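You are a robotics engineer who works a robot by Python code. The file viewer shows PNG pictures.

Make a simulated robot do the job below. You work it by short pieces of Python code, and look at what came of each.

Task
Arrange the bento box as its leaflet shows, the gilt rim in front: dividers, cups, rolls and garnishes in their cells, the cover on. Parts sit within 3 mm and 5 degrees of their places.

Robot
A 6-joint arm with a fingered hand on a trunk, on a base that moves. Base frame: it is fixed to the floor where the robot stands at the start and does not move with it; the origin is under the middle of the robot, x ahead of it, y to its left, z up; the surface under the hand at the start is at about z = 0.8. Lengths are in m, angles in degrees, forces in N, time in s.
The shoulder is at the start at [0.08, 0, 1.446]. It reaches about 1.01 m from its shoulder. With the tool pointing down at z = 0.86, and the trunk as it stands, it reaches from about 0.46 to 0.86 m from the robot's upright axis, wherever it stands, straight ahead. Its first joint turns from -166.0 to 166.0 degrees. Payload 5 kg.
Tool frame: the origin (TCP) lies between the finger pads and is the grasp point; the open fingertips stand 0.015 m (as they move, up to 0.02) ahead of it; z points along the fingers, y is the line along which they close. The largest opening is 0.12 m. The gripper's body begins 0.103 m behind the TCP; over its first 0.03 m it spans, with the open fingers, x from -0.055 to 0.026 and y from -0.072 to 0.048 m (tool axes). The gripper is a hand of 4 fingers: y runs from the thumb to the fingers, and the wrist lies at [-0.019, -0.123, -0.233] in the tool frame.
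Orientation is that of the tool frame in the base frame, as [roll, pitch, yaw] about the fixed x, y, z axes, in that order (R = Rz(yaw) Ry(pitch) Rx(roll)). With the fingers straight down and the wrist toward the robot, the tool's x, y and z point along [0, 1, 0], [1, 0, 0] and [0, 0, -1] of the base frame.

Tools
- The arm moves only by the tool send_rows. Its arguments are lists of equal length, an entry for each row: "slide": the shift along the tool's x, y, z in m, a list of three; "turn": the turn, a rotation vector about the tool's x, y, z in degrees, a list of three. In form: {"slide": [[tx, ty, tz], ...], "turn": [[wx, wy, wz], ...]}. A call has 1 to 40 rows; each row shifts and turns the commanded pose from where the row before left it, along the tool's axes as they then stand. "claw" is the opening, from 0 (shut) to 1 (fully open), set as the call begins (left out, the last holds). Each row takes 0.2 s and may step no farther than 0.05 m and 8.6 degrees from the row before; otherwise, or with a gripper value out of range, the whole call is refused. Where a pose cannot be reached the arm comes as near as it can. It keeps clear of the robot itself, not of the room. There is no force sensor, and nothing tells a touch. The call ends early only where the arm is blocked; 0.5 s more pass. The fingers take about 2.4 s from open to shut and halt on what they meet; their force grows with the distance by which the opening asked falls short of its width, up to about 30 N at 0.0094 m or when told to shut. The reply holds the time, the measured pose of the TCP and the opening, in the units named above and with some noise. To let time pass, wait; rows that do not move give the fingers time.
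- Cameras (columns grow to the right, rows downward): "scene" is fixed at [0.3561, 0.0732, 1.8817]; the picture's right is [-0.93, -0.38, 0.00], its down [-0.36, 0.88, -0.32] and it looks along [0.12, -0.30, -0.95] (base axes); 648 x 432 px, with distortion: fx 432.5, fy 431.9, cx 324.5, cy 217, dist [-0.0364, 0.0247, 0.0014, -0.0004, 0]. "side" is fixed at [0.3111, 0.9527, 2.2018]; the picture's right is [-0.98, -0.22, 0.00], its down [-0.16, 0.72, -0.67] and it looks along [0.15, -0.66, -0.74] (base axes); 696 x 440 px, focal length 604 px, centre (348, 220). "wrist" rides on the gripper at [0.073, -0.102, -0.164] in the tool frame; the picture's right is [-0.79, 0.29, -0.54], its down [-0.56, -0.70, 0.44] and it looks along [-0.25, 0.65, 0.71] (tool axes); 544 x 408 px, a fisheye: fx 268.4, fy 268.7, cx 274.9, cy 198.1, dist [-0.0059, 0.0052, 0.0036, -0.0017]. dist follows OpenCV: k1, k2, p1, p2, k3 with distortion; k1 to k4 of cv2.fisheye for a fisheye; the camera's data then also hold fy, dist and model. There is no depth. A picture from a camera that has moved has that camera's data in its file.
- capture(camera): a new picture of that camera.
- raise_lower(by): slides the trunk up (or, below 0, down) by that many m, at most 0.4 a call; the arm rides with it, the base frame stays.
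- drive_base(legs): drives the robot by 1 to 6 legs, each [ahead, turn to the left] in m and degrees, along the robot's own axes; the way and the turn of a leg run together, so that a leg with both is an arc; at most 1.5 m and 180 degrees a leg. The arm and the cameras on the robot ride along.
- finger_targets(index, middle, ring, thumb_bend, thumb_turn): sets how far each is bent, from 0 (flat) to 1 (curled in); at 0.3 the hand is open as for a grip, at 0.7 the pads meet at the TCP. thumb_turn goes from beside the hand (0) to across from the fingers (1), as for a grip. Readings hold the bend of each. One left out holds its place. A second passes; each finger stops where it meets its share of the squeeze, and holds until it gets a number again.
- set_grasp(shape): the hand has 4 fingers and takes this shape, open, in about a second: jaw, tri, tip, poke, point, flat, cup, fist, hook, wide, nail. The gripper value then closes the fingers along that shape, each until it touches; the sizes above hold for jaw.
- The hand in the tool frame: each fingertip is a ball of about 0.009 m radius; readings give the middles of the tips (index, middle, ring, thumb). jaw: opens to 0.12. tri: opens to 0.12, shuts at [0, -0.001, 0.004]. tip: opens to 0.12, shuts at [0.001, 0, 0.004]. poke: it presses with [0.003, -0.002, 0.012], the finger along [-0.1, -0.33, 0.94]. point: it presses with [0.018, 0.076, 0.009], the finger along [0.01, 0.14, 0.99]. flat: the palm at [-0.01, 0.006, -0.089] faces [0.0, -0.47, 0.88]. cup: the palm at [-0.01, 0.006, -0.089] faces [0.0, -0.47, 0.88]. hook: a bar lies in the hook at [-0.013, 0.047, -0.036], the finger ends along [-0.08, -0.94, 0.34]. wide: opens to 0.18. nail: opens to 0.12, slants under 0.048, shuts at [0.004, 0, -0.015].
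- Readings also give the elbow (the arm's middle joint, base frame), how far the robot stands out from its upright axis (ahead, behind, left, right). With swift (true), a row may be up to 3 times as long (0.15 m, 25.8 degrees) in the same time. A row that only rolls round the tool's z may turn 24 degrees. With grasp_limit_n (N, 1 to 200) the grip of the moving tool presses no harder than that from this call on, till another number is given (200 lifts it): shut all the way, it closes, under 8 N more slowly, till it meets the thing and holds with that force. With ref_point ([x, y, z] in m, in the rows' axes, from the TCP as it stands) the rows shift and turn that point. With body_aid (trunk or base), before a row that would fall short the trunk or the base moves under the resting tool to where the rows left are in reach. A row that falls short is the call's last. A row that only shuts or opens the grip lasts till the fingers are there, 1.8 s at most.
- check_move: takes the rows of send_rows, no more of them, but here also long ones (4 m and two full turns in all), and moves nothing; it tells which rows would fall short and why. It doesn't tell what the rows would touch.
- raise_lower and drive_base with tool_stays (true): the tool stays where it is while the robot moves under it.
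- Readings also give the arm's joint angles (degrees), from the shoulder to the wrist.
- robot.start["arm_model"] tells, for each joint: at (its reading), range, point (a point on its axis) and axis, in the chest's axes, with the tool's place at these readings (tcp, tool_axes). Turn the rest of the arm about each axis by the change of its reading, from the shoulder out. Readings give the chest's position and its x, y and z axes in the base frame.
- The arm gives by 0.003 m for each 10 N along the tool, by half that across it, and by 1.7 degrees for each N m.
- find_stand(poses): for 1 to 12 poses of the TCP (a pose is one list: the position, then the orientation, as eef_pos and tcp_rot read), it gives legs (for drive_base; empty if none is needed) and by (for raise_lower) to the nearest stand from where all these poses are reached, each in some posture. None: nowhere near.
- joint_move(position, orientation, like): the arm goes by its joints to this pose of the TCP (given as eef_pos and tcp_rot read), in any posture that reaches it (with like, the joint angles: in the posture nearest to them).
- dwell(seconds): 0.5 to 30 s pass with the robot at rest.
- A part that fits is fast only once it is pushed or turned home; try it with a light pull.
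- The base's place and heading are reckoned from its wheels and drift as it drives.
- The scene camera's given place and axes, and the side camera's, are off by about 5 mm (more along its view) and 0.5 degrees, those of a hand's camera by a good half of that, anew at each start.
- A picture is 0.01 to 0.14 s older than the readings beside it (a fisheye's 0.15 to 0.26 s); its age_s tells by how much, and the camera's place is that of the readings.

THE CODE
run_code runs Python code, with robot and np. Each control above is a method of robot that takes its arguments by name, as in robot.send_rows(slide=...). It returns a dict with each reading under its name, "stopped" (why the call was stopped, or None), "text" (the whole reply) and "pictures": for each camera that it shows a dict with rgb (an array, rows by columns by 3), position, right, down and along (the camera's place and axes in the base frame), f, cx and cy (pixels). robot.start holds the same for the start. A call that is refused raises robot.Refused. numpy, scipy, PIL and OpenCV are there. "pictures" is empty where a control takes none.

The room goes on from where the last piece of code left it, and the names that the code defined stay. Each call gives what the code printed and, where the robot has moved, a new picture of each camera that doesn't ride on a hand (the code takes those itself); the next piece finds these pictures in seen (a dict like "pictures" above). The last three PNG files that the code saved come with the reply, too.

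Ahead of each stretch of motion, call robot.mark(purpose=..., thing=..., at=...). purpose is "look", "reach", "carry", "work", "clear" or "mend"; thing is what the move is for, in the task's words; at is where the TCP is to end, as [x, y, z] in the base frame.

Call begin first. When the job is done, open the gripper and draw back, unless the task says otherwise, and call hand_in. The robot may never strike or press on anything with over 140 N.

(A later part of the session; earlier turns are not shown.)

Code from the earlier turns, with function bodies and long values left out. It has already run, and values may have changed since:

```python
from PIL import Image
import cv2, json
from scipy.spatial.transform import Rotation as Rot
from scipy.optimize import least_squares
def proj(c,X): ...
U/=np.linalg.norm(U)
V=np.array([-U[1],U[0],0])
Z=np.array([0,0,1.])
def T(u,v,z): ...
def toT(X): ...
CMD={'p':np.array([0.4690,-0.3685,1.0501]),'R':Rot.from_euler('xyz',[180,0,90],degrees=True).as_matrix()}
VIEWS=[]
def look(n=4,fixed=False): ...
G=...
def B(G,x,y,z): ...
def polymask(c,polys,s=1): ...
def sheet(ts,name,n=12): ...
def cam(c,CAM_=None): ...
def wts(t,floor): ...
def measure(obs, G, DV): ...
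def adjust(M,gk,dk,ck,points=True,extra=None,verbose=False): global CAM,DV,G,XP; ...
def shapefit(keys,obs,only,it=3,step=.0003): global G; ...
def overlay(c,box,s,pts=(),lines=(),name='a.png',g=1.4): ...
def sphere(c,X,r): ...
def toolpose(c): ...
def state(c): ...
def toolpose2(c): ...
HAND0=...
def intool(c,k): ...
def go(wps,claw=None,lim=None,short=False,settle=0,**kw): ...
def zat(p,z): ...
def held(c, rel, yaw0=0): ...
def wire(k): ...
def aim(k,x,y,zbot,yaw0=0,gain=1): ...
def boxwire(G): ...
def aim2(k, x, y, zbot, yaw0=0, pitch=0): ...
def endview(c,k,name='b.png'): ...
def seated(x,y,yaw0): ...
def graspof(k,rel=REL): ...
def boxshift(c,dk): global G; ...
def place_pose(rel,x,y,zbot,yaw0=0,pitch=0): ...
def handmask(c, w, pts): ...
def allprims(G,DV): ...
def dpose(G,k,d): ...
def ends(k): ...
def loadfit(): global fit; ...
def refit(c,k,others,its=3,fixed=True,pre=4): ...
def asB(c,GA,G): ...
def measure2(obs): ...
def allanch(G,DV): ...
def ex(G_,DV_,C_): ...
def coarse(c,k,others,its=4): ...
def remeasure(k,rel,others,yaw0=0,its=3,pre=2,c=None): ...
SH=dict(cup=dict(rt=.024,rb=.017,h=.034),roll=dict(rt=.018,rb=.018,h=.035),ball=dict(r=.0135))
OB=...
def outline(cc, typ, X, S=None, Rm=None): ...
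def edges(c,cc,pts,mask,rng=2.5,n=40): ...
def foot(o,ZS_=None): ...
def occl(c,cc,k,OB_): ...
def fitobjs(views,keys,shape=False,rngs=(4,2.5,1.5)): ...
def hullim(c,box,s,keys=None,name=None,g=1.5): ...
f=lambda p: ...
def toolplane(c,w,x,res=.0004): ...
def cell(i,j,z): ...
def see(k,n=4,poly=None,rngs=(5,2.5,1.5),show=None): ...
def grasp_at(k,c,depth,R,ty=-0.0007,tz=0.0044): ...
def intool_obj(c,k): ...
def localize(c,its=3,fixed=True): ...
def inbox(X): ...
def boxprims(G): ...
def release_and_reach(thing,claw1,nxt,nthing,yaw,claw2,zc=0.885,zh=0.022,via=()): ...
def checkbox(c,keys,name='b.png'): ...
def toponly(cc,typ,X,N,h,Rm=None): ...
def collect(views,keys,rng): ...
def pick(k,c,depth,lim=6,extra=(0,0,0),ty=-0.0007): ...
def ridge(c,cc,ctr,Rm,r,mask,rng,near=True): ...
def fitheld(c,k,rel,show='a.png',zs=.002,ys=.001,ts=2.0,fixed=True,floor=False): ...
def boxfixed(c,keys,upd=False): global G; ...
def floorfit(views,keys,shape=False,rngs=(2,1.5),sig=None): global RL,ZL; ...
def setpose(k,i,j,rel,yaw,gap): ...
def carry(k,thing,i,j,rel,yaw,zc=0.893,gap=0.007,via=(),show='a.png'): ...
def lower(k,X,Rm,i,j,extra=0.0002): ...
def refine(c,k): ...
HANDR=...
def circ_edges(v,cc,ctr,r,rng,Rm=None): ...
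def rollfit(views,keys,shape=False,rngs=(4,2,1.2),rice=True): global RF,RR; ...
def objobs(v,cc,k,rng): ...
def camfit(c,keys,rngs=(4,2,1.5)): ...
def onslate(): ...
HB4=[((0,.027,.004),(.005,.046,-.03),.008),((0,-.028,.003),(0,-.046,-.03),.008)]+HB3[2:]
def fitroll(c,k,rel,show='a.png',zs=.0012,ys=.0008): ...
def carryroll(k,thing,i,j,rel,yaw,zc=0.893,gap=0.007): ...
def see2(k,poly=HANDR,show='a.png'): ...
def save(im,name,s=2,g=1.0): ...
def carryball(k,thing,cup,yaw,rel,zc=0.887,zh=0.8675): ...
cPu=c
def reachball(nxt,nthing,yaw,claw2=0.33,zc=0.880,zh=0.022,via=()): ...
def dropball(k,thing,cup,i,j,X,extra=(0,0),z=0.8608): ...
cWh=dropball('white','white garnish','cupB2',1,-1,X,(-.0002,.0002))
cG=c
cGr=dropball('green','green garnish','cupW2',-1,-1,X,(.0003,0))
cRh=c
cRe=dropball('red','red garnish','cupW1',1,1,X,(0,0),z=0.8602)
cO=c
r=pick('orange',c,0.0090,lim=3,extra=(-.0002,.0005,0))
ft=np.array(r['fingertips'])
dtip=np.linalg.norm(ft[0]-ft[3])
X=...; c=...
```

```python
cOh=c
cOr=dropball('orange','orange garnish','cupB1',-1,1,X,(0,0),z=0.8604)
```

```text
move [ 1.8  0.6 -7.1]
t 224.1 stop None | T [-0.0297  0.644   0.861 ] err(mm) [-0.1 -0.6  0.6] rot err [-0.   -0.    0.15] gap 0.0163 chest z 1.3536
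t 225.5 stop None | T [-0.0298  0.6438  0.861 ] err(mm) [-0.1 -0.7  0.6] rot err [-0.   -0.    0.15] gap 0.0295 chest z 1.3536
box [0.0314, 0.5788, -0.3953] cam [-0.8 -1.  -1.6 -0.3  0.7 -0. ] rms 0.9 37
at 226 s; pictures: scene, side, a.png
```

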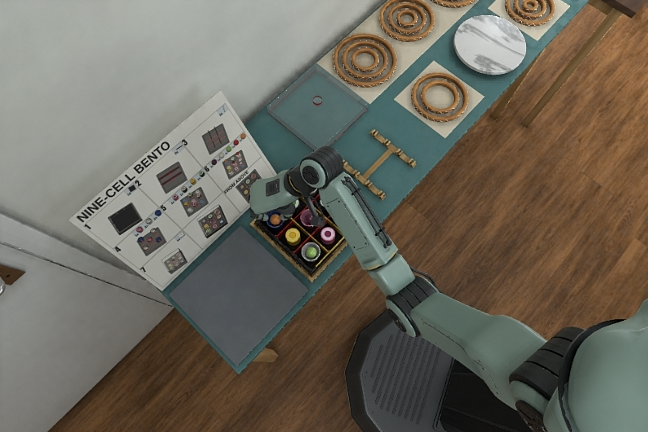

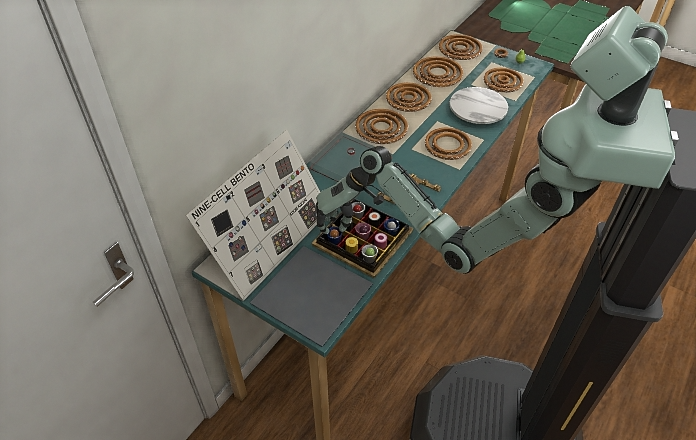

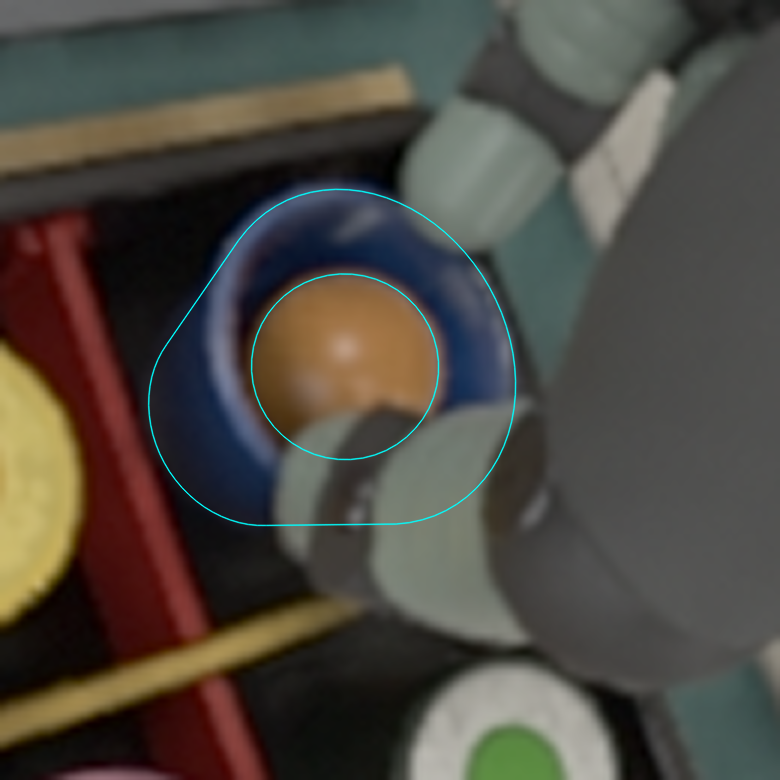

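```python
for c_ in (cO,cRh,cOr,cOh,cRe):
    for v in (c_['S'],c_['D']): v['mask']=handmask(v,c_,HB4)
cups=['cupB1','cupW1','cupP','cupW2','cupB2']; rolls=['cuc','yelr','salmon','pinkr']; balls=['orange','red','purple','green','white']
floorfit([cRh,cRe,cOr,cO['S'],cOr['D']],cups)
rollfit([cRh,cRe,cOr,cO['S'],cOr['D']],rolls,False,(2,1.5))
print({k:np.round(inbox(foot(OB[k]))[:2]*1000,1).tolist() for k in rolls})
def ballfit(views,k,r0=0.013):
    C=foot(OB[k])+Z*SH['ball']['r']; r=r0
    for rng in (3,2,1.5):
        E=[]
        for v in views:
            cc=cam(v); N,hh=edges(v,cc,outline(cc,'ball',C-Z*r,{'r':r}),v['mask'],rng if v.get('model')=='fisheye' else 1.2)
            if len(hh)>=4: E.append((cc,N,hh))
        def f(x):
            return np.concatenate([[x[0]/5,x[1]/5,(C[2]+x[2]*.001-.8397)/.001,(r+x[3]*.001-.013)/.0006]]+[((outline(cc,'ball',C+T(*x[:3])*.001-Z*(r+x[3]*.001),{'r':r+x[3]*.001})@N.T).max(0)-hh)/.4 for cc,N,hh in E])
        s=least_squares(f,np.zeros(4),loss='cauchy',f_scale=1.5); C=C+T(*s.x[:3])*.001; r+=s.x[3]*.001
    print(k,np.round(inbox(C)*1000,1),'r',round(r*1000,1),[len(e[2]) for e in E],round(float(np.median(np.abs(s.fun)))*.4,2)); OB[k]=['ball',*toT(C-Z*SH['ball']['r'])]
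    return C,r
for k,vs in [('purple',[cPu,cRh,cRe,cOh,cOr]),('white',[cWh,cRh,cRe,cGr,cO['S']]),('green',[cGr,cRh,cRe,cOr,cOh,cO['S']]),('red',[cRe,cOr,cOh,cO['S']]),('orange',[cOr,cOr['S'],cOr['D']])]: ballfit(vs,k)
hullim(cRe,(30,90,330,390),4,cups+rolls+balls[1:],'a.png')
hullim(cO['S'],(245,155,375,285),8,cups+rolls+balls[1:],'b.png')
```

```text
{'cupB1': [-62.2, 63.1], 'cupW1': [63.1, 63.5], 'cupP': [-0.1, 1.2], 'cupW2': [-62.4, -62.3], 'cupB2': [62.1, -61.2]} res 0.23 968
{'cuc': [0.0315, 0.6405], 'yelr': [-0.0307, 0.5805], 'salmon': [0.094, 0.5787], 'pinkr': [0.0311, 0.5169]} res 0.25 806
{'cuc': [-0.4, 61.8], 'yelr': [-62.1, 1.3], 'salmon': [62.6, 0.4], 'pinkr': [0.1, -61.8]}
purple [  1.8  -0.1 838.8] r 13.1 [18, 26, 31, 29, 30] 0.38
white [ 61.9 -61.6 837.6] r 13.6 [22, 41, 42, 22, 12] 0.12
green [-62.2 -63.1 837.3] r 13.6 [24, 32, 33, 42, 41] 0.18
red [ 63.2  63.3 838.9] r 13.0 [20, 23, 22, 10] 0.39
orange [-61.6  63.2 838.7] r 13.8 [23, 10, 10] 0.18
at 226 s; pictures: a.png, b.png
```

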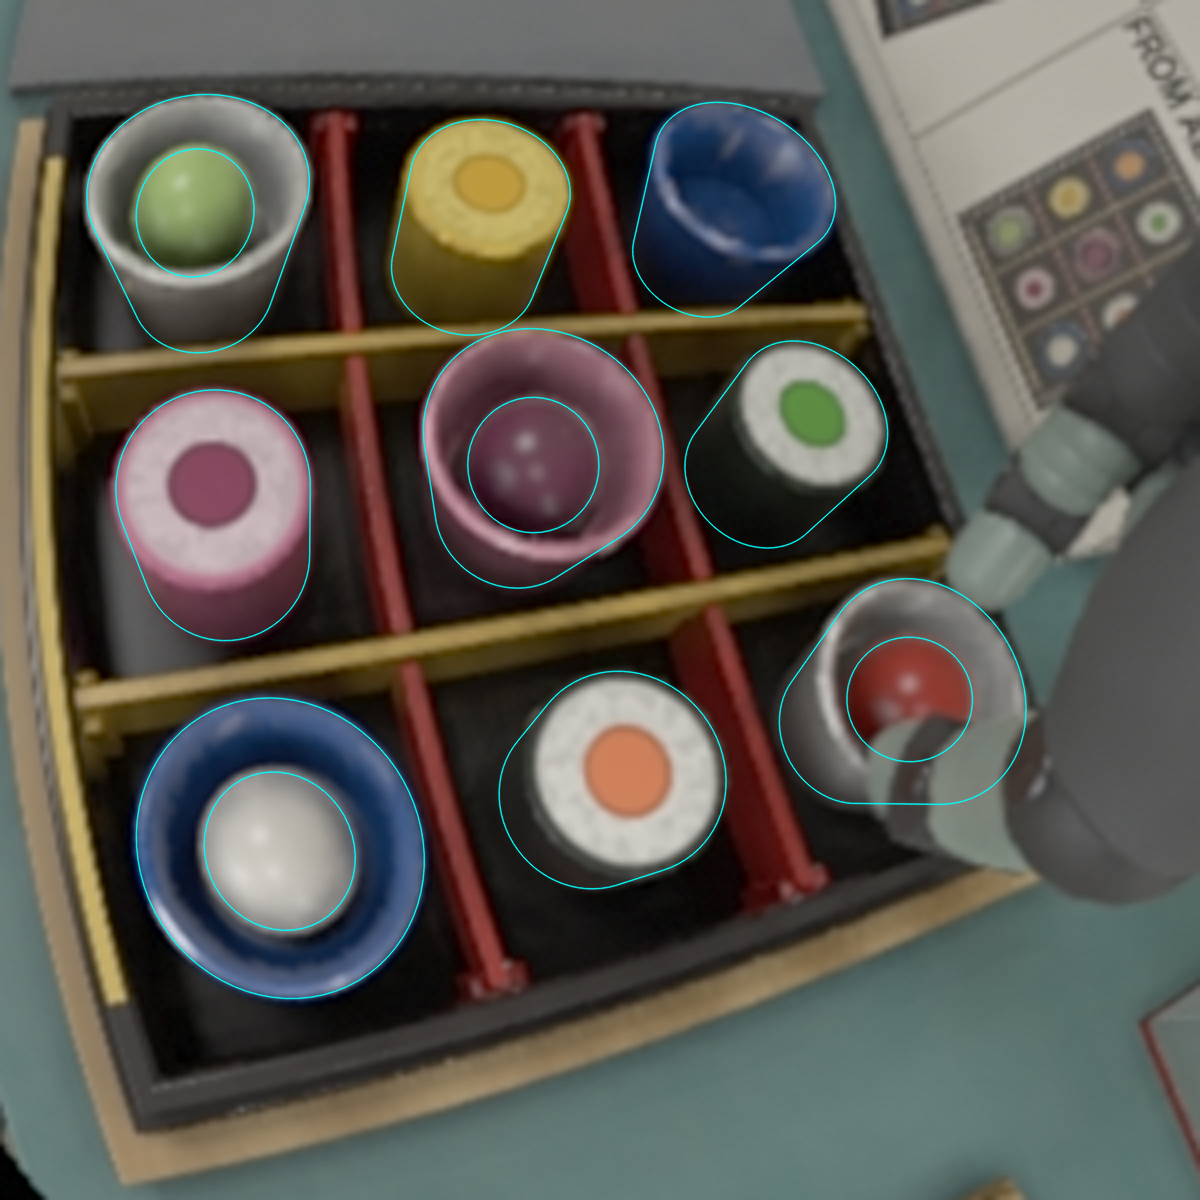

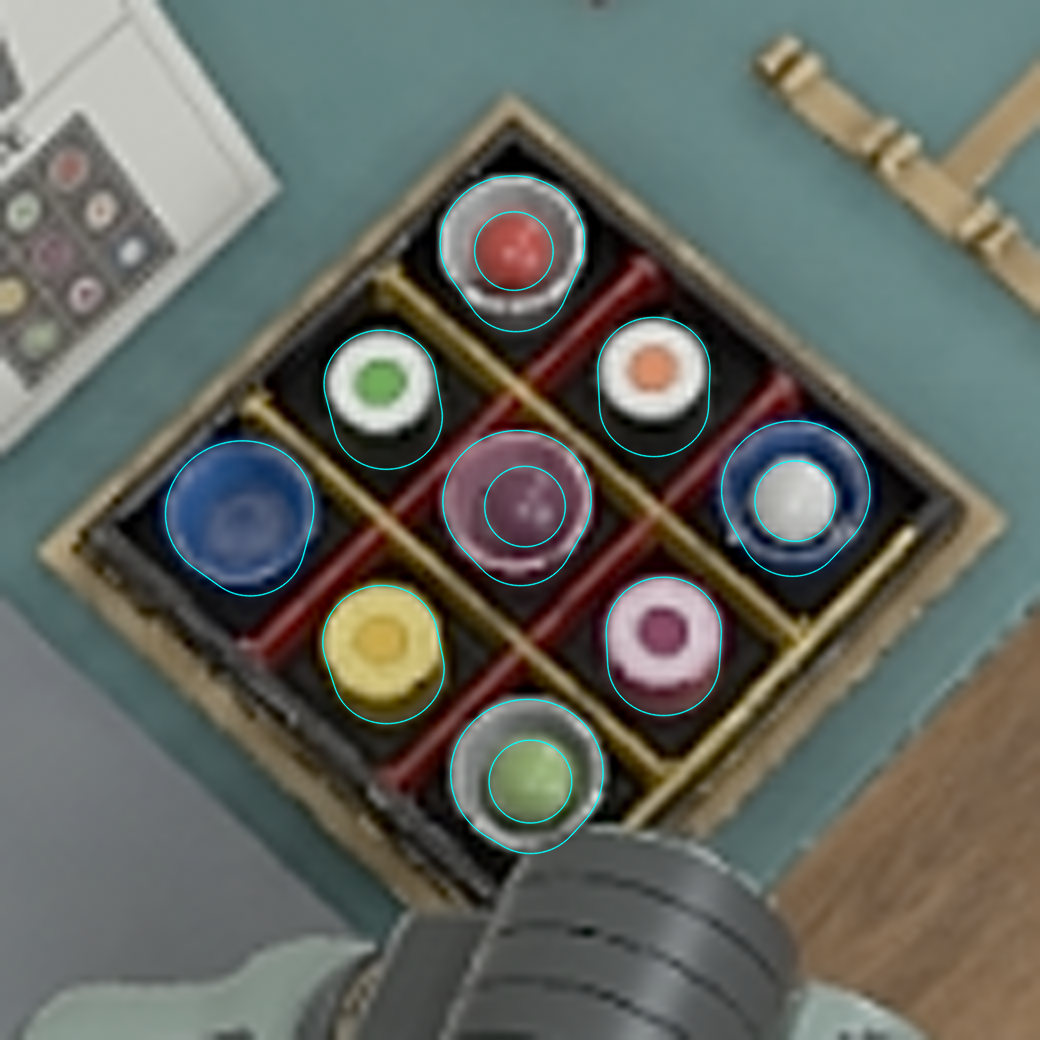

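```python
Kc=T(0.297,0.798,0.85)
rows=[]
for v in VIEWS:
    cc=cam(v); d=Kc-cc['position']
    if d@cc['along']<0: continue
    q=proj(cc,Kc)
    if 15<q[0]<530 and 15<q[1]<393: rows.append((v['id'],np.round(np.linalg.norm(d),3),np.round(q).tolist(),np.round(toT(cc['position']),3).tolist()))
for r_ in rows: print(r_)
ims=[]
for id_,d,q,_ in rows:
    v=VIEWS[id_]; q=np.array(q,int); im=np.pad(v['rgb'],((30,30),(30,30),(0,0)))[q[1]+5:q[1]+55,q[0]+5:q[0]+55]
    im=np.clip(cv2.resize(im.astype(np.float32),None,fx=4,fy=4,interpolation=cv2.INTER_CUBIC)*1.3,0,255).astype(np.uint8); cv2.putText(im,str(id_),(3,16),0,.6,(255,255,0),2); ims.append(im)
while len(ims)%7: ims.append(np.zeros_like(ims[0]))
Image.fromarray(np.vstack([np.hstack(ims[i:i+7]) for i in range(0,len(ims),7)])).save('a.png')
```

```text
(0, np.float64(0.525), [323.0, 261.0], [0.145, 0.449, 1.213])
(1, np.float64(0.471), [318.0, 115.0], [0.211, 0.386, 1.063])
(2, np.float64(0.442), [339.0, 94.0], [0.211, 0.392, 1.003])
(3, np.float64(0.437), [347.0, 85.0], [0.207, 0.392, 0.985])
(4, np.float64(0.477), [429.0, 233.0], [-0.043, 0.509, 1.02])
(5, np.float64(0.477), [424.0, 233.0], [-0.041, 0.501, 1.008])
(6, np.float64(0.476), [429.0, 231.0], [-0.043, 0.499, 0.997])
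(7, np.float64(0.472), [435.0, 230.0], [-0.032, 0.498, 1.007])
(8, np.float64(0.466), [443.0, 224.0], [-0.032, 0.496, 0.986])
(9, np.float64(0.411), [326.0, 113.0], [0.208, 0.426, 1.002])
(10, np.float64(0.523), [415.0, 212.0], [-0.048, 0.439, 1.011])
(11, np.float64(0.524), [414.0, 211.0], [-0.05, 0.435, 1.0])
(12, np.float64(0.523), [415.0, 213.0], [-0.049, 0.435, 0.999])
(13, np.float64(0.521), [420.0, 211.0], [-0.05, 0.437, 0.996])
(14, np.float64(0.522), [419.0, 207.0], [-0.051, 0.436, 0.993])
(15, np.float64(0.516), [428.0, 202.0], [-0.048, 0.436, 0.979])
(16, np.float64(0.371), [322.0, 127.0], [0.206, 0.471, 1.0])
(23, np.float64(0.332), [317.0, 144.0], [0.205, 0.516, 0.999])
(29, np.float64(0.297), [375.0, 363.0], [0.063, 0.76, 1.03])
(30, np.float64(0.28), [399.0, 372.0], [0.062, 0.772, 0.999])
(31, np.float64(0.28), [399.0, 372.0], [0.062, 0.772, 0.999])
(32, np.float64(0.279), [400.0, 371.0], [0.063, 0.771, 0.999])
(33, np.float64(0.454), [452.0, 376.0], [0.049, 0.457, 1.018])
(34, np.float64(0.448), [458.0, 374.0], [0.051, 0.458, 1.006])
(35, np.float64(0.312), [389.0, 326.0], [0.079, 0.657, 1.024])
(36, np.float64(0.301), [409.0, 324.0], [0.077, 0.657, 0.999])
(37, np.float64(0.474), [456.0, 320.0], [0.112, 0.395, 1.017])
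(39, np.float64(0.373), [431.0, 367.0], [0.113, 0.518, 1.015])
(41, np.float64(0.535), [470.0, 380.0], [-0.012, 0.395, 1.016])
(45, np.float64(0.503), [465.0, 351.0], [0.049, 0.392, 1.013])
(47, np.float64(0.422), [447.0, 340.0], [0.113, 0.454, 1.012])
(56, np.float64(0.457), [445.0, 377.0], [0.051, 0.457, 1.03])
(57, np.float64(0.454), [448.0, 378.0], [0.051, 0.459, 1.024])
(59, np.float64(0.478), [446.0, 325.0], [0.113, 0.396, 1.031])
(60, np.float64(0.476), [450.0, 324.0], [0.111, 0.396, 1.025])
(62, np.float64(0.537), [463.0, 382.0], [-0.011, 0.396, 1.031])
(63, np.float64(0.536), [467.0, 382.0], [-0.013, 0.396, 1.024])
(65, np.float64(0.379), [419.0, 367.0], [0.115, 0.518, 1.031])
(66, np.float64(0.375), [423.0, 369.0], [0.113, 0.521, 1.024])
at 226 s; pictures: a.png
```

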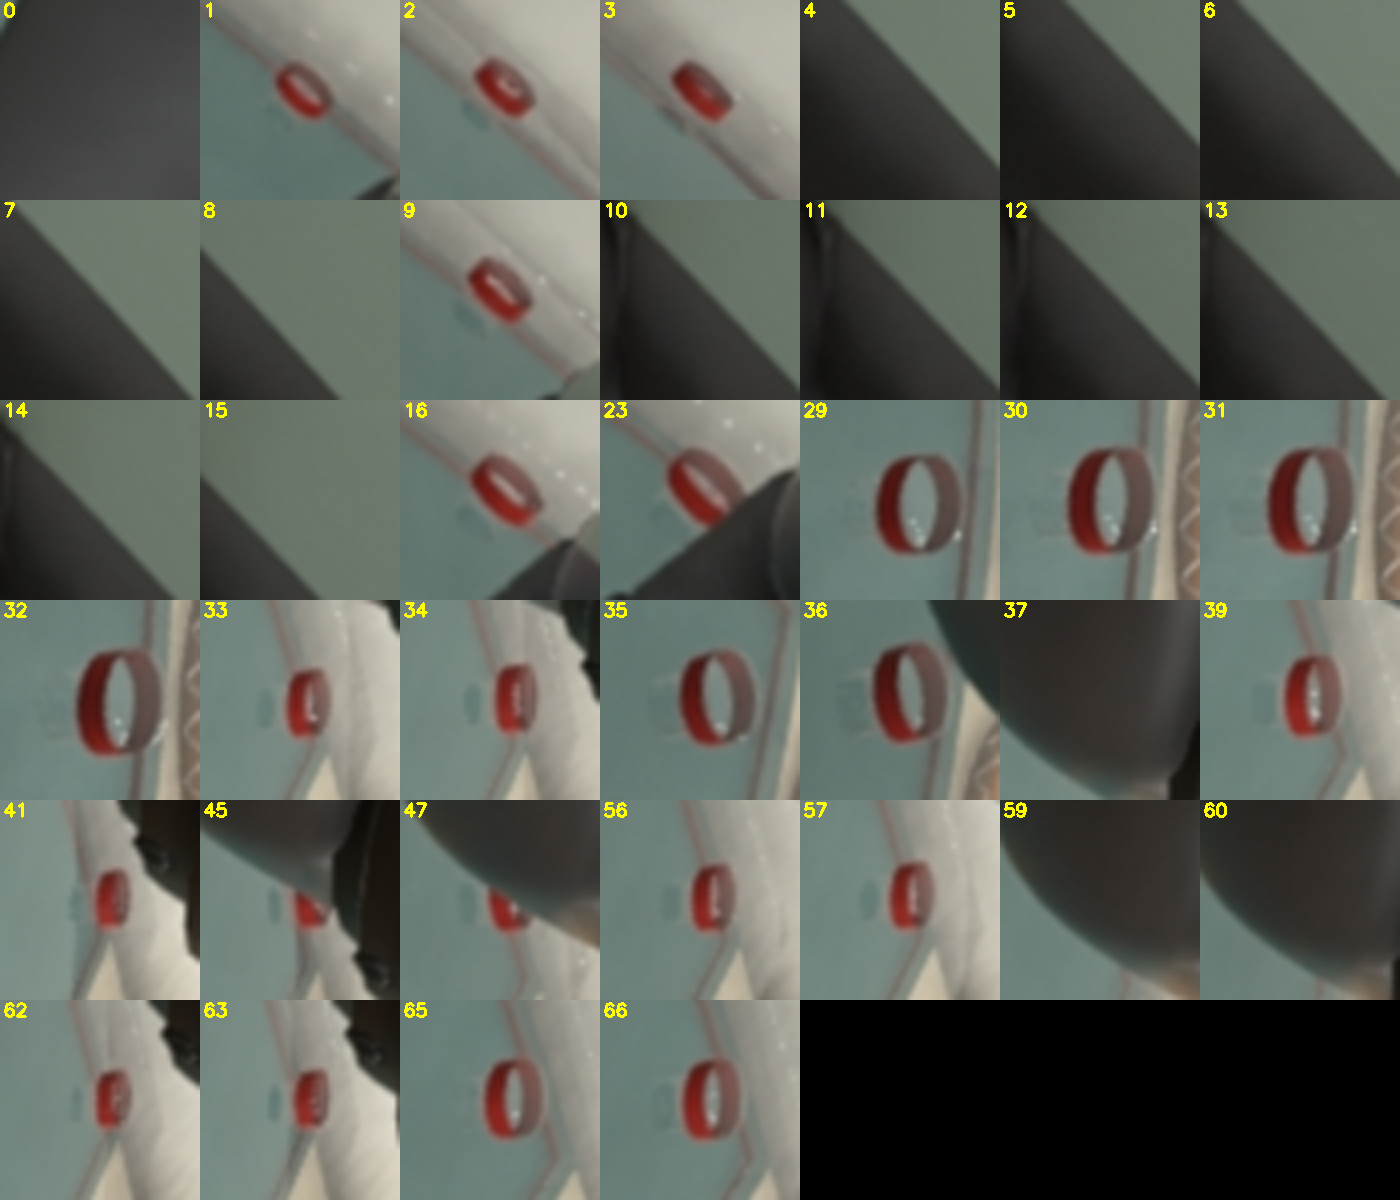

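```python
def crop(v,b,s,g=1.0,lo=0):
    im=v['rgb'][b[1]:b[3],b[0]:b[2]].astype(np.float32); return np.clip((cv2.resize(im,None,fx=s,fy=s,interpolation=cv2.INTER_CUBIC)-lo)*g,0,255).astype(np.uint8)
v=dict(VIEWS[30]); v['rgb']=(VIEWS[30]['rgb']+VIEWS[31]['rgb'])/2
Image.fromarray(np.hstack([crop(v,(359,342,429,402),10,2.2,40),crop(VIEWS[36],(369,294,439,354),10,2.2,40)])).save('a.png')
Image.fromarray(crop(VIEWS[36],(260,200,480,408),6,1.8,30)).save('b.png')
Image.fromarray(crop(VIEWS[16],(200,50,420,230),6,1.5,30)).save('c.png')
```

```text
at 226 s; pictures: a.png, b.png, c.png
```

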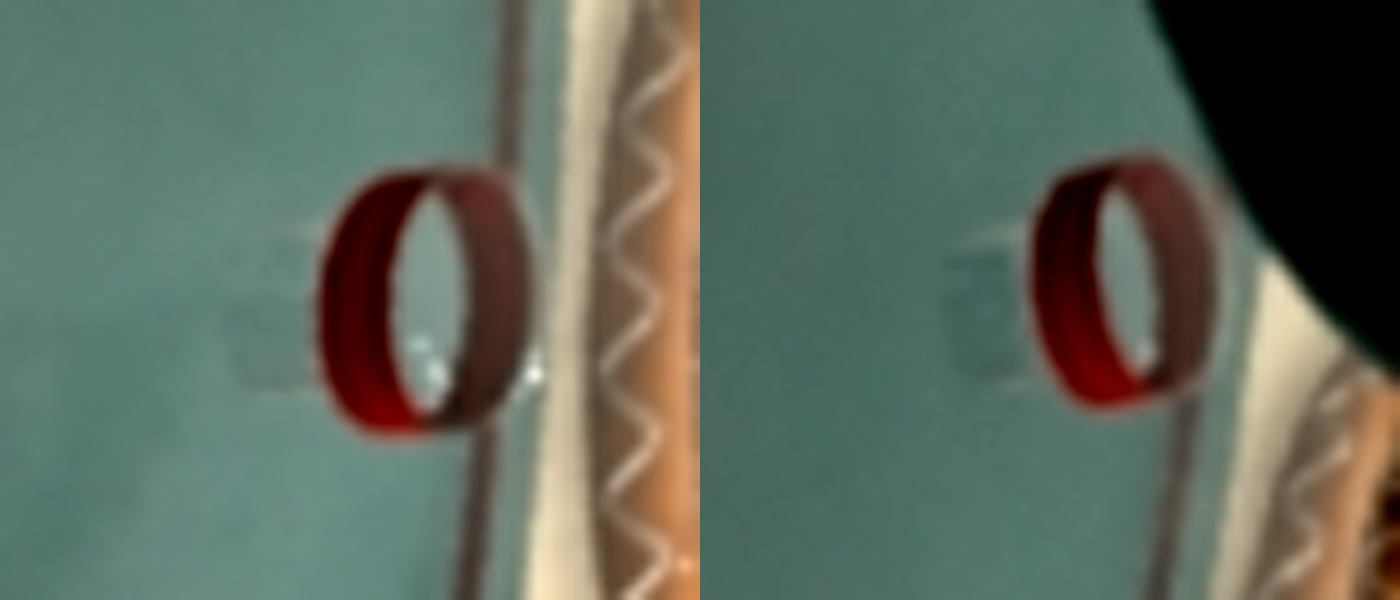

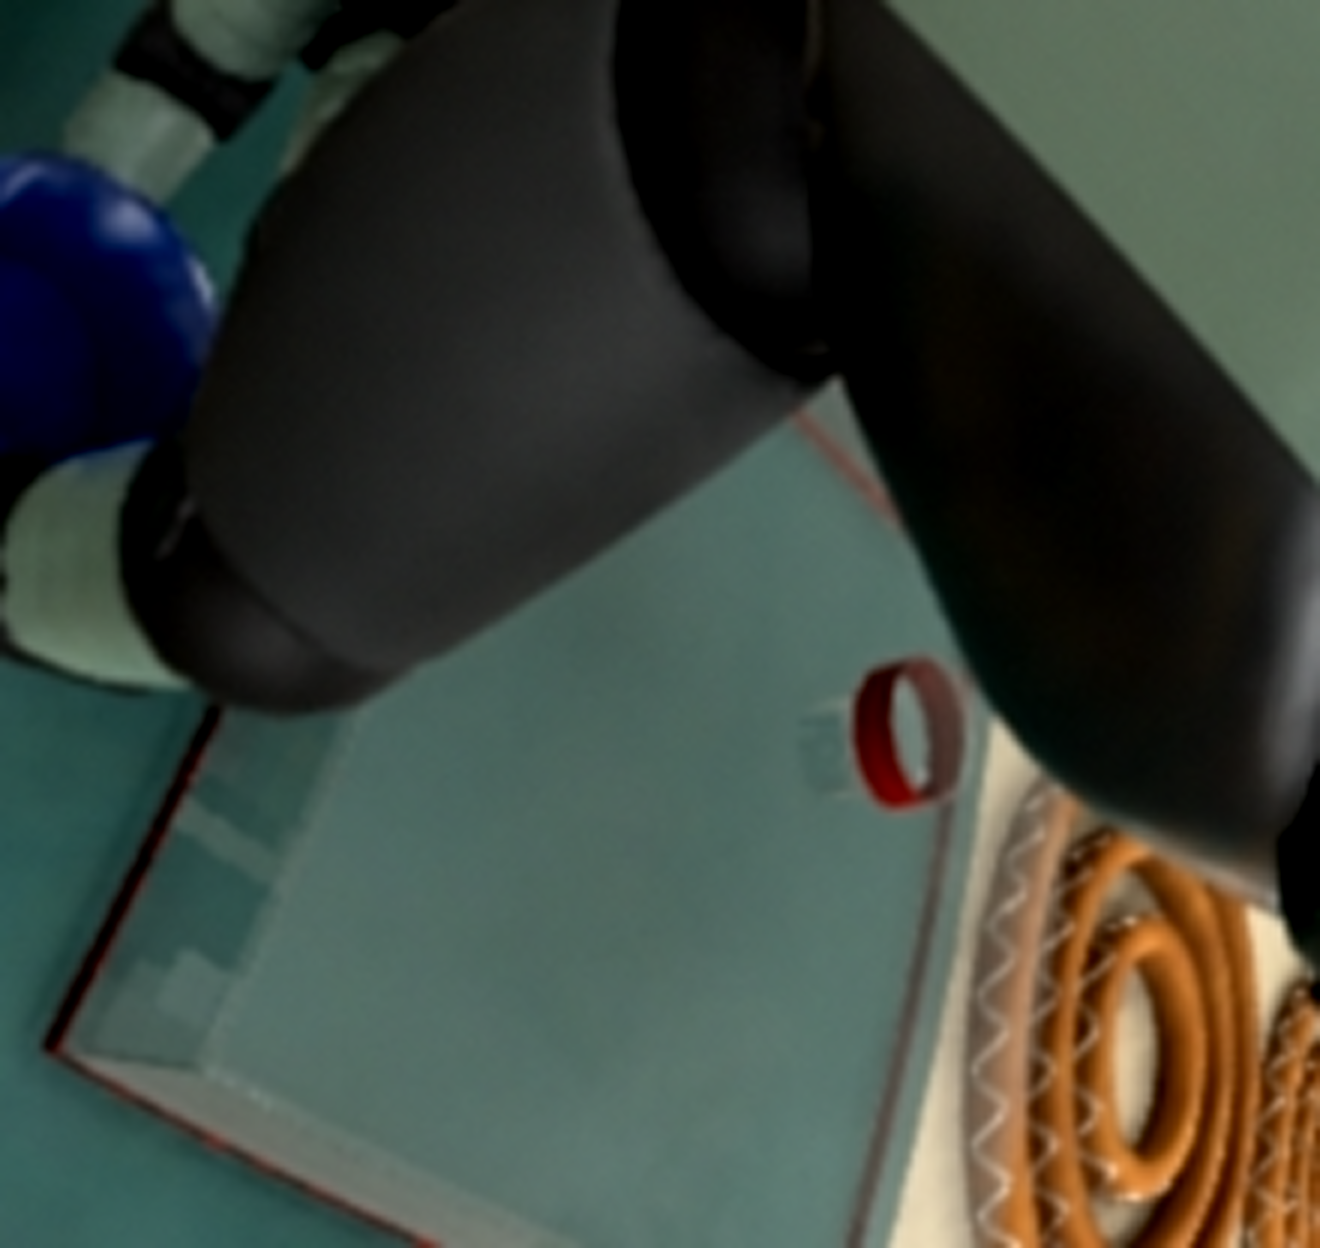

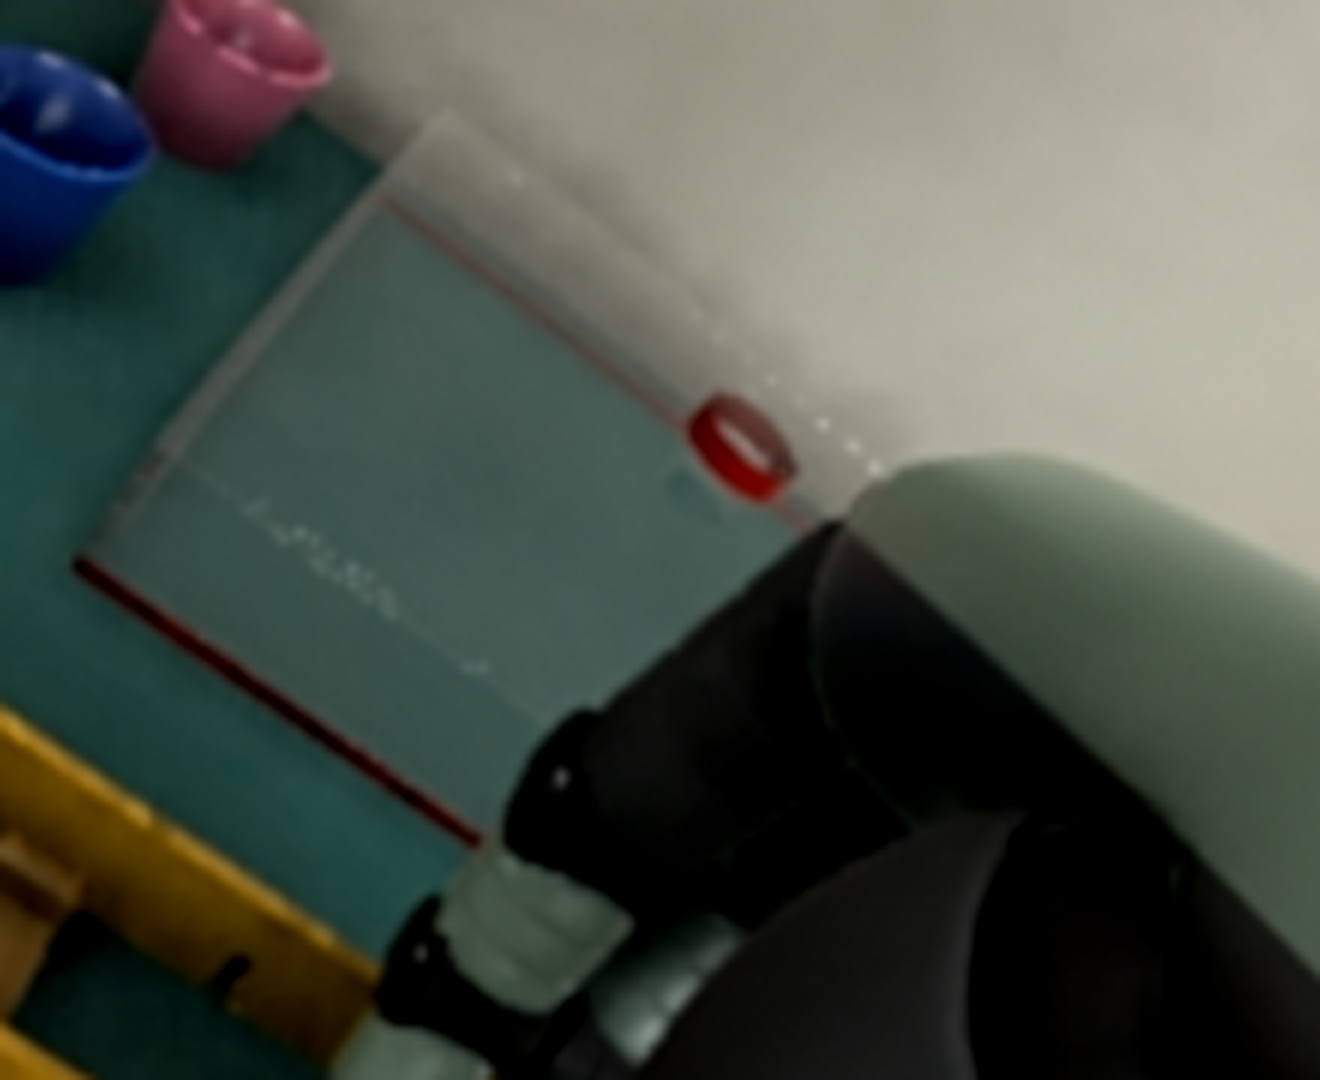

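```python
from scipy.ndimage import map_coordinates
def redness(v):
    if 'red' not in v:
        im=v['rgb'].astype(float); v['red']=np.log((im[...,0]+12)/(0.5*im[...,1]+0.5*im[...,2]+12))
    return v['red']
def samp(im,P): return map_coordinates(im,[P[...,1],P[...,0]],order=1,mode='nearest')
CV=dict(hc=0.1015,zr=0.0015,kr=0.013,k0=0.0445,k1=0.0535,top=0.036)   # heights above the cover's lower edge
CP=dict(p=T(0.296,0.798,0.8015),R=np.eye(3))
def cpt(P,x,y,z):
    x,y,z=np.broadcast_arrays(x,y,z); return P['p']+(x[...,None]*U+y[...,None]*V+z[...,None]*Z)@P['R'].T
def cedge(P,S,side,t,z=None):
    h=S['hc']; z=S['zr'] if z is None else z; t=np.asarray(t,float)
    return [lambda:cpt(P,t*h,-h,z),lambda:cpt(P,h,t*h,z),lambda:cpt(P,t*h,h,z),lambda:cpt(P,-h,t*h,z)][side]()
ANG=np.linspace(0,2*np.pi,60,endpoint=False)
def cknob(P,S): return np.vstack([cpt(P,S['kr']*np.cos(ANG),S['kr']*np.sin(ANG),z) for z in (S['k0'],S['k1'])])
def inimg(v,q,m=4):
    H,W=v['rgb'].shape[:2]; ok=(q[:,0]>m)&(q[:,0]<W-m)&(q[:,1]>m)&(q[:,1]<H-m)
    if v.get('mask') is not None: ok&=samp(v['mask'].astype(float),q)>.99
    return ok
def redline(v,cc,P,S,rng,nt=24,thr=0.10):
    out=[]; Rd=redness(v); s=np.arange(-rng-2.5,rng+2.51,.25)
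    for side in range(4):
        t=np.linspace(-.93,.93,nt); X=cedge(P,S,side,t); q=proj(cc,X); q2=proj(cc,cedge(P,S,side,t+.01)); d=q2-q; d/=np.linalg.norm(d,axis=1)[:,None]; n=np.c_[-d[:,1],d[:,0]]
        ok=inimg(v,q)&inimg(v,q+n*3)&inimg(v,q-n*3)&((X-cc['position'])@cc['along']>.01)
        for i in np.where(ok)[0]:
            pr=np.mean([samp(Rd,q[i]+s[:,None]*n[i]+a*d[i]) for a in (-1.5,-.5,.5,1.5)],0); k=10
            sc=pr[k:-k]-np.maximum(pr[:-2*k],pr[2*k:]); sm=pr[k:-k]-.5*(pr[:-2*k]+pr[2*k:]); j=np.argmax(sm)
            if sc[j]<thr or j in (0,len(sm)-1): continue
            w=np.clip(sm-.6*sm[j],0,None)*(np.abs(np.arange(len(sm))-j)<7); off=(w*s[k:-k]).sum()/w.sum()
            out.append((side,t[i],n[i],(q[i]+off*n[i])@n[i],q[i]+off*n[i]))
    return out
def knobedges(v,cc,P,S,rng):
    q=proj(cc,cknob(P,S)); a=np.linspace(0,2*np.pi,32,endpoint=False); N=np.c_[np.cos(a),np.sin(a)]; Rd=redness(v); s=np.arange(-rng-1,rng+1.01,.25); o=[]
    for n in N:
        p=q[np.argmax(q@n)]
        if not inimg(v,np.array([p,p+3*n,p-3*n])).all(): continue
        pr=samp(Rd,p+s[:,None]*n); g=pr[:-8]-pr[8:]; j=np.argmax(g)
        if g[j]<.12 or j in (0,len(g)-1): continue
        w=np.clip(g-.6*g[j],0,None)*(np.abs(np.arange(len(g))-j)<6); o.append((n,p@n+(w*s[4:-4]).sum()/w.sum()))
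    return (np.array([x[0] for x in o]),np.array([x[1] for x in o])) if len(o)>=5 else None
def cpose(P,x): return dict(p=P['p']+T(*x[:3])*.001,R=Rot.from_rotvec(x[3]*U+x[4]*V+x[5]*Z,degrees=True).as_matrix()@P['R'])
def cdesc(P):
    rv=toT(Rot.from_matrix(P['R']).as_rotvec(degrees=True)); return f"T {np.round(toT(P['p']),4)} rot {np.round(rv,2)} | in box {np.round(inbox(P['p'])*1000,1)} yaw-box {rv[2]-G['bth']:.2f}"
def coverfit(views,P,S,sig=(10,10,.01,.001,.001,3),shape=(),rngs=(5,3,2),camsig=0.0,knob=True):
    P=dict(P); S=dict(S)
    for rng in rngs:
        E=[]
        for v in views:
            cc=cam(v); rg=rng if v.get('model')=='fisheye' else max(rng*.4,1.2); E.append((cc,redline(v,cc,P,S,rg),knobedges(v,cc,P,S,rg) if knob else None))
        nv=len(views)
        def un(x): 
            S2=dict(S)
            for i,k in enumerate(shape): S2[k]+=x[6+i]*.001
            return cpose(P,x),S2
        def f(x):
            P2,S2=un(x); o=[x[:6]/np.array(sig),x[6:6+len(shape)]/5]
            for iv,(cc,L,K) in enumerate(E):
                sh=x[6+len(shape)+2*iv:][:2] if camsig else np.zeros(2)
                if camsig: o.append(sh/camsig)
                for side in range(4):
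                    l=[e for e in L if e[0]==side]
                    if l: o.append((((proj(cc,cedge(P2,S2,side,[e[1] for e in l]))+sh)*np.array([e[2] for e in l])).sum(1)-np.array([e[3] for e in l]))/.6)
                if K is not None: o.append((((proj(cc,cknob(P2,S2))+sh)@K[0].T).max(0)-K[1])/.6)
            return np.concatenate(o)
        s=least_squares(f,np.zeros(6+len(shape)+(2*nv if camsig else 0)),loss='cauchy',f_scale=1.5); P,S=un(s.x)
    print(cdesc(P),{k:round(S[k]*1000,1) for k in shape},'res',round(float(np.median(np.abs(s.fun)))*.6,2),[([sum(e[0]==q for e in L) for q in range(4)],0 if K is None else len(K[1])) for _,L,K in E])
    return P,S,E
def coverim(v,P,S,box,s,g=1.4,L=None,top=True):
    cc=cam(v); t=np.linspace(-1,1,25); lines=[(cedge(P,S,k,t),(0,255,255)) for k in range(4)]
    if top: lines+=[(cedge(P,S,k,t,S['top']),(255,255,0)) for k in range(4)]
    kk=cknob(P,S); lines+=[(np.vstack([kk[:60],kk[:1]]),(0,255,0)),(np.vstack([kk[60:],kk[60:61]]),(0,255,0))]
    im=overlay(cc,box,s,name=None,g=g,lines=lines)
    for e in (L or []): cv2.circle(im,tuple(np.round((e[4]-box[:2]+.5)*s-.5).astype(int).tolist()),2,(255,0,255),-1)
    return im
vs=[VIEWS[i] for i in (2,9,16,29,30,35,36,39,56,65,66)]
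for v in vs:
    if 'mask' not in v: v['mask']=polymask(v,[HAND0])
CP,CV,E=coverfit(vs+[cO['S'],cG['D']],CP,CV,shape=('hc','zr','kr','k0','k1'),camsig=1.0)
Image.fromarray(coverim(VIEWS[36],CP,CV,(260,200,480,408),6,L=E[6][1])).save('a.png')
Image.fromarray(coverim(VIEWS[16],CP,CV,(200,50,420,230),6,L=E[2][1])).save('b.png')
Image.fromarray(coverim(cO['S'],CP,CV,(255,55,385,165),9,L=E[-2][1])).save('c.png')
```

```text
T [0.2952 0.7975 0.8015] rot [ 0.    0.   -0.01] | in box [262.3 220.6 801.5] yaw-box 0.39 {'hc': np.float64(102.0), 'zr': np.float64(0.4), 'kr': np.float64(12.4), 'k0': np.float64(50.0), 'k1': np.float64(57.1)} res 0.14 [([12, 0, 0, 0], 28), ([11, 0, 2, 0], 23), ([10, 0, 4, 0], 21), ([0, 11, 2, 9], 29), ([0, 6, 0, 8], 28), ([2, 3, 2, 6], 30), ([5, 1, 5, 7], 27), ([9, 0, 13, 3], 30), ([8, 0, 3, 14], 31), ([10, 0, 13, 1], 31), ([9, 0, 9, 1], 30), ([7, 0, 0, 0], 15), ([15, 1, 4, 6], 31)]
at 226 s; pictures: a.png, b.png, c.png
```

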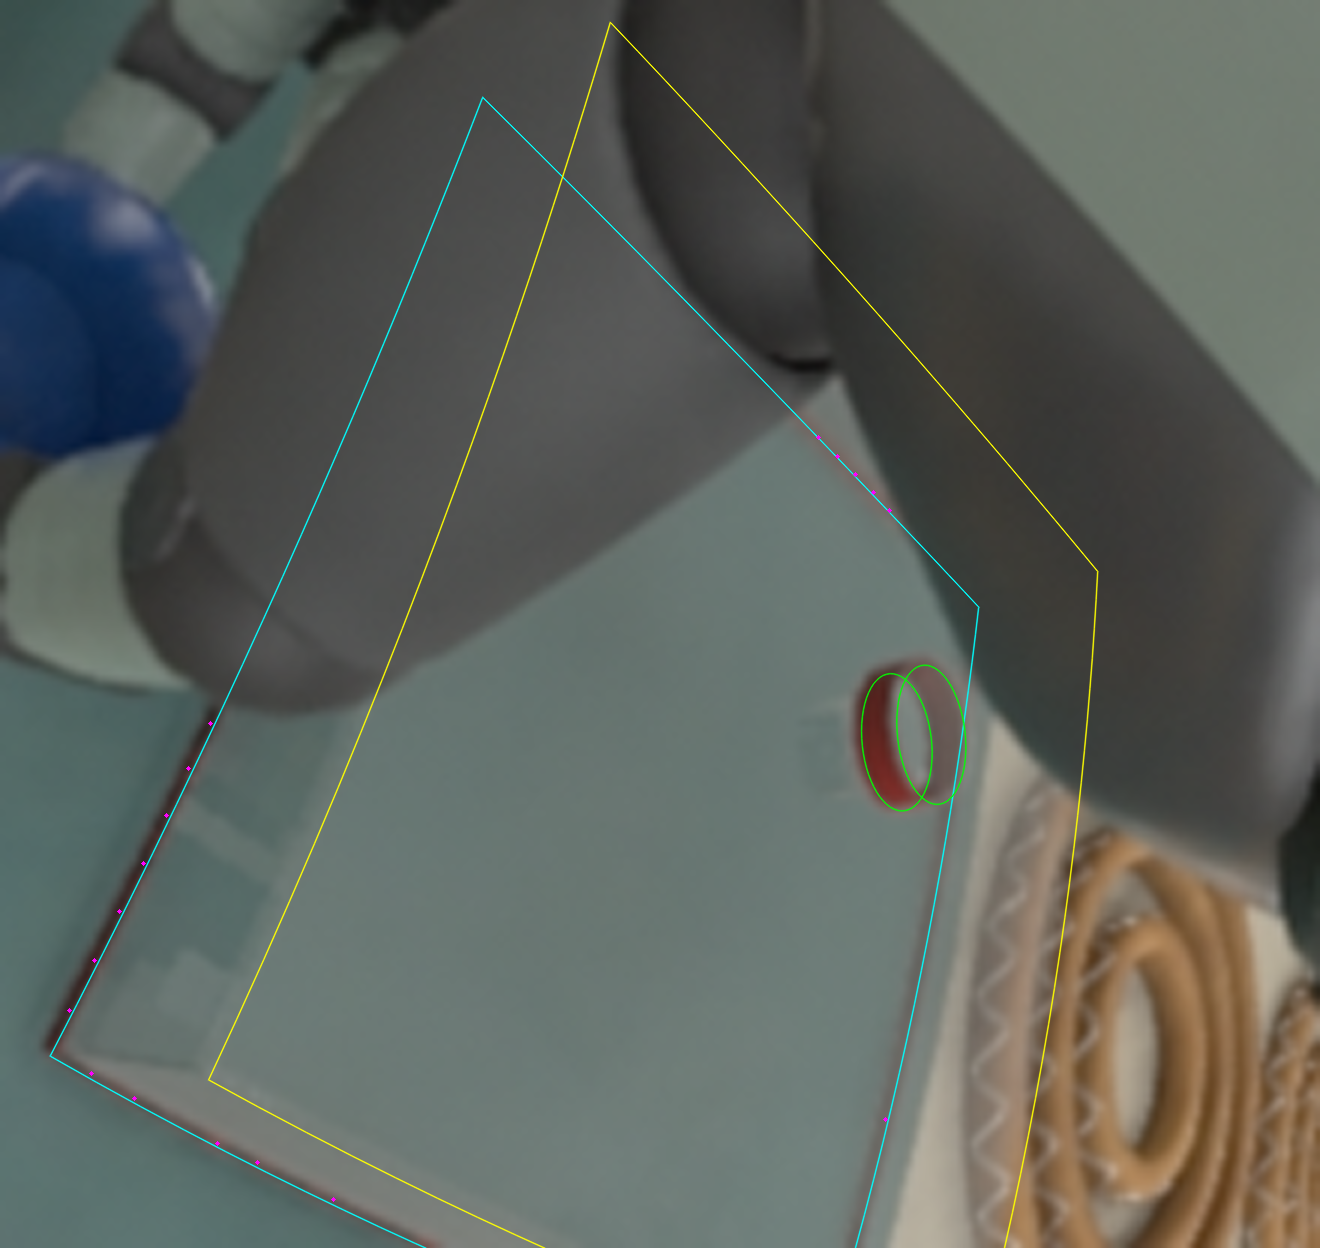

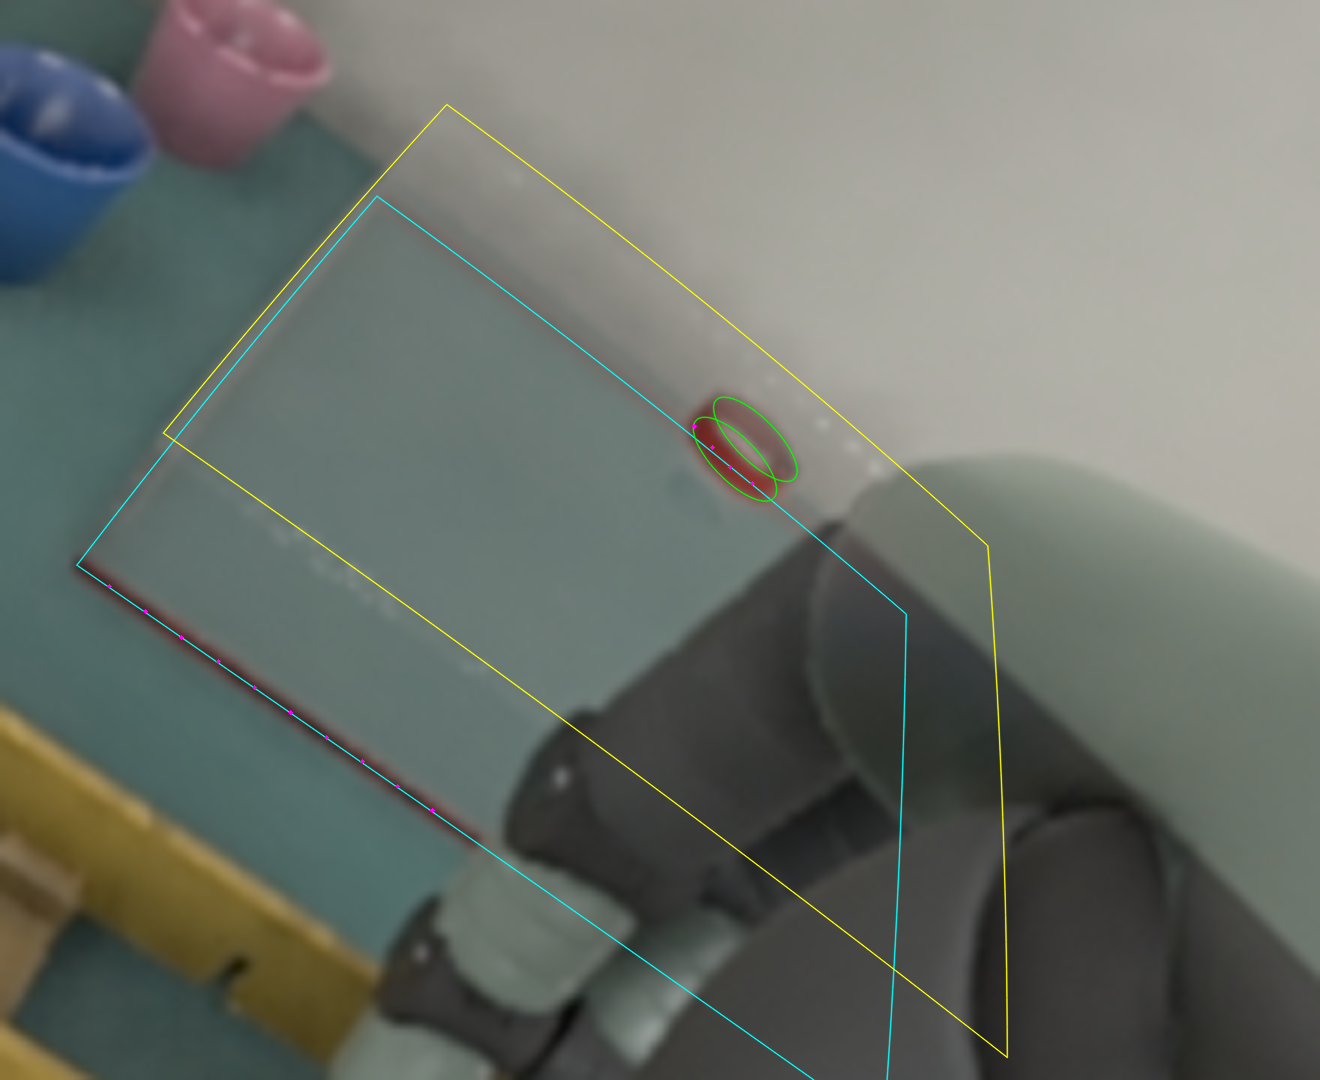

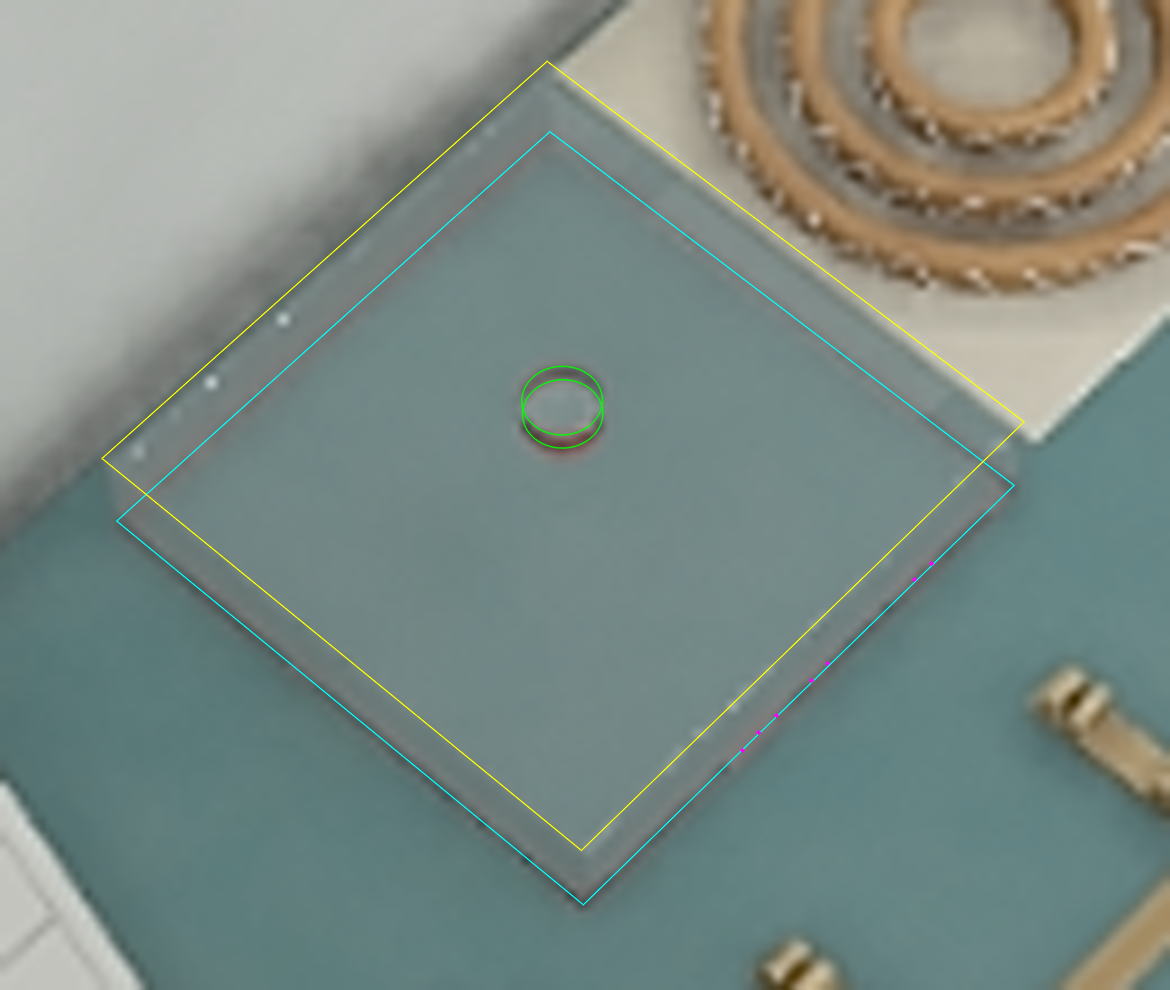

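```python
def boxl(G,h,z):
    t=np.linspace(-1,1,25); return [np.array([B(G,a*h,b*h,z) for a,b in zip(*xy)]) for xy in ((t,-1+0*t),(1+0*t,t),(t,1+0*t),(-1+0*t,t))]
def prof(v,box,s,g=2.2):
    ls=[(l,(255,255,0)) for l in boxl(G,.0972,G['zt'])]+[(l,(0,255,255)) for l in boxl(G,.102,.827)]
    return np.hstack([crop(v,box,s,g),overlay(cam(v),box,s,name=None,g=g*.6,lines=ls)])
Image.fromarray(prof(cWh,(150,230,270,350),6,3)).save('a.png')
Image.fromarray(prof(cO,(260,290,430,408),4,3)).save('b.png')
Image.fromarray(prof(cGr,(165,210,285,330),6,3)).save('c.png')
```

```text
at 226 s; pictures: a.png, b.png, c.png
```

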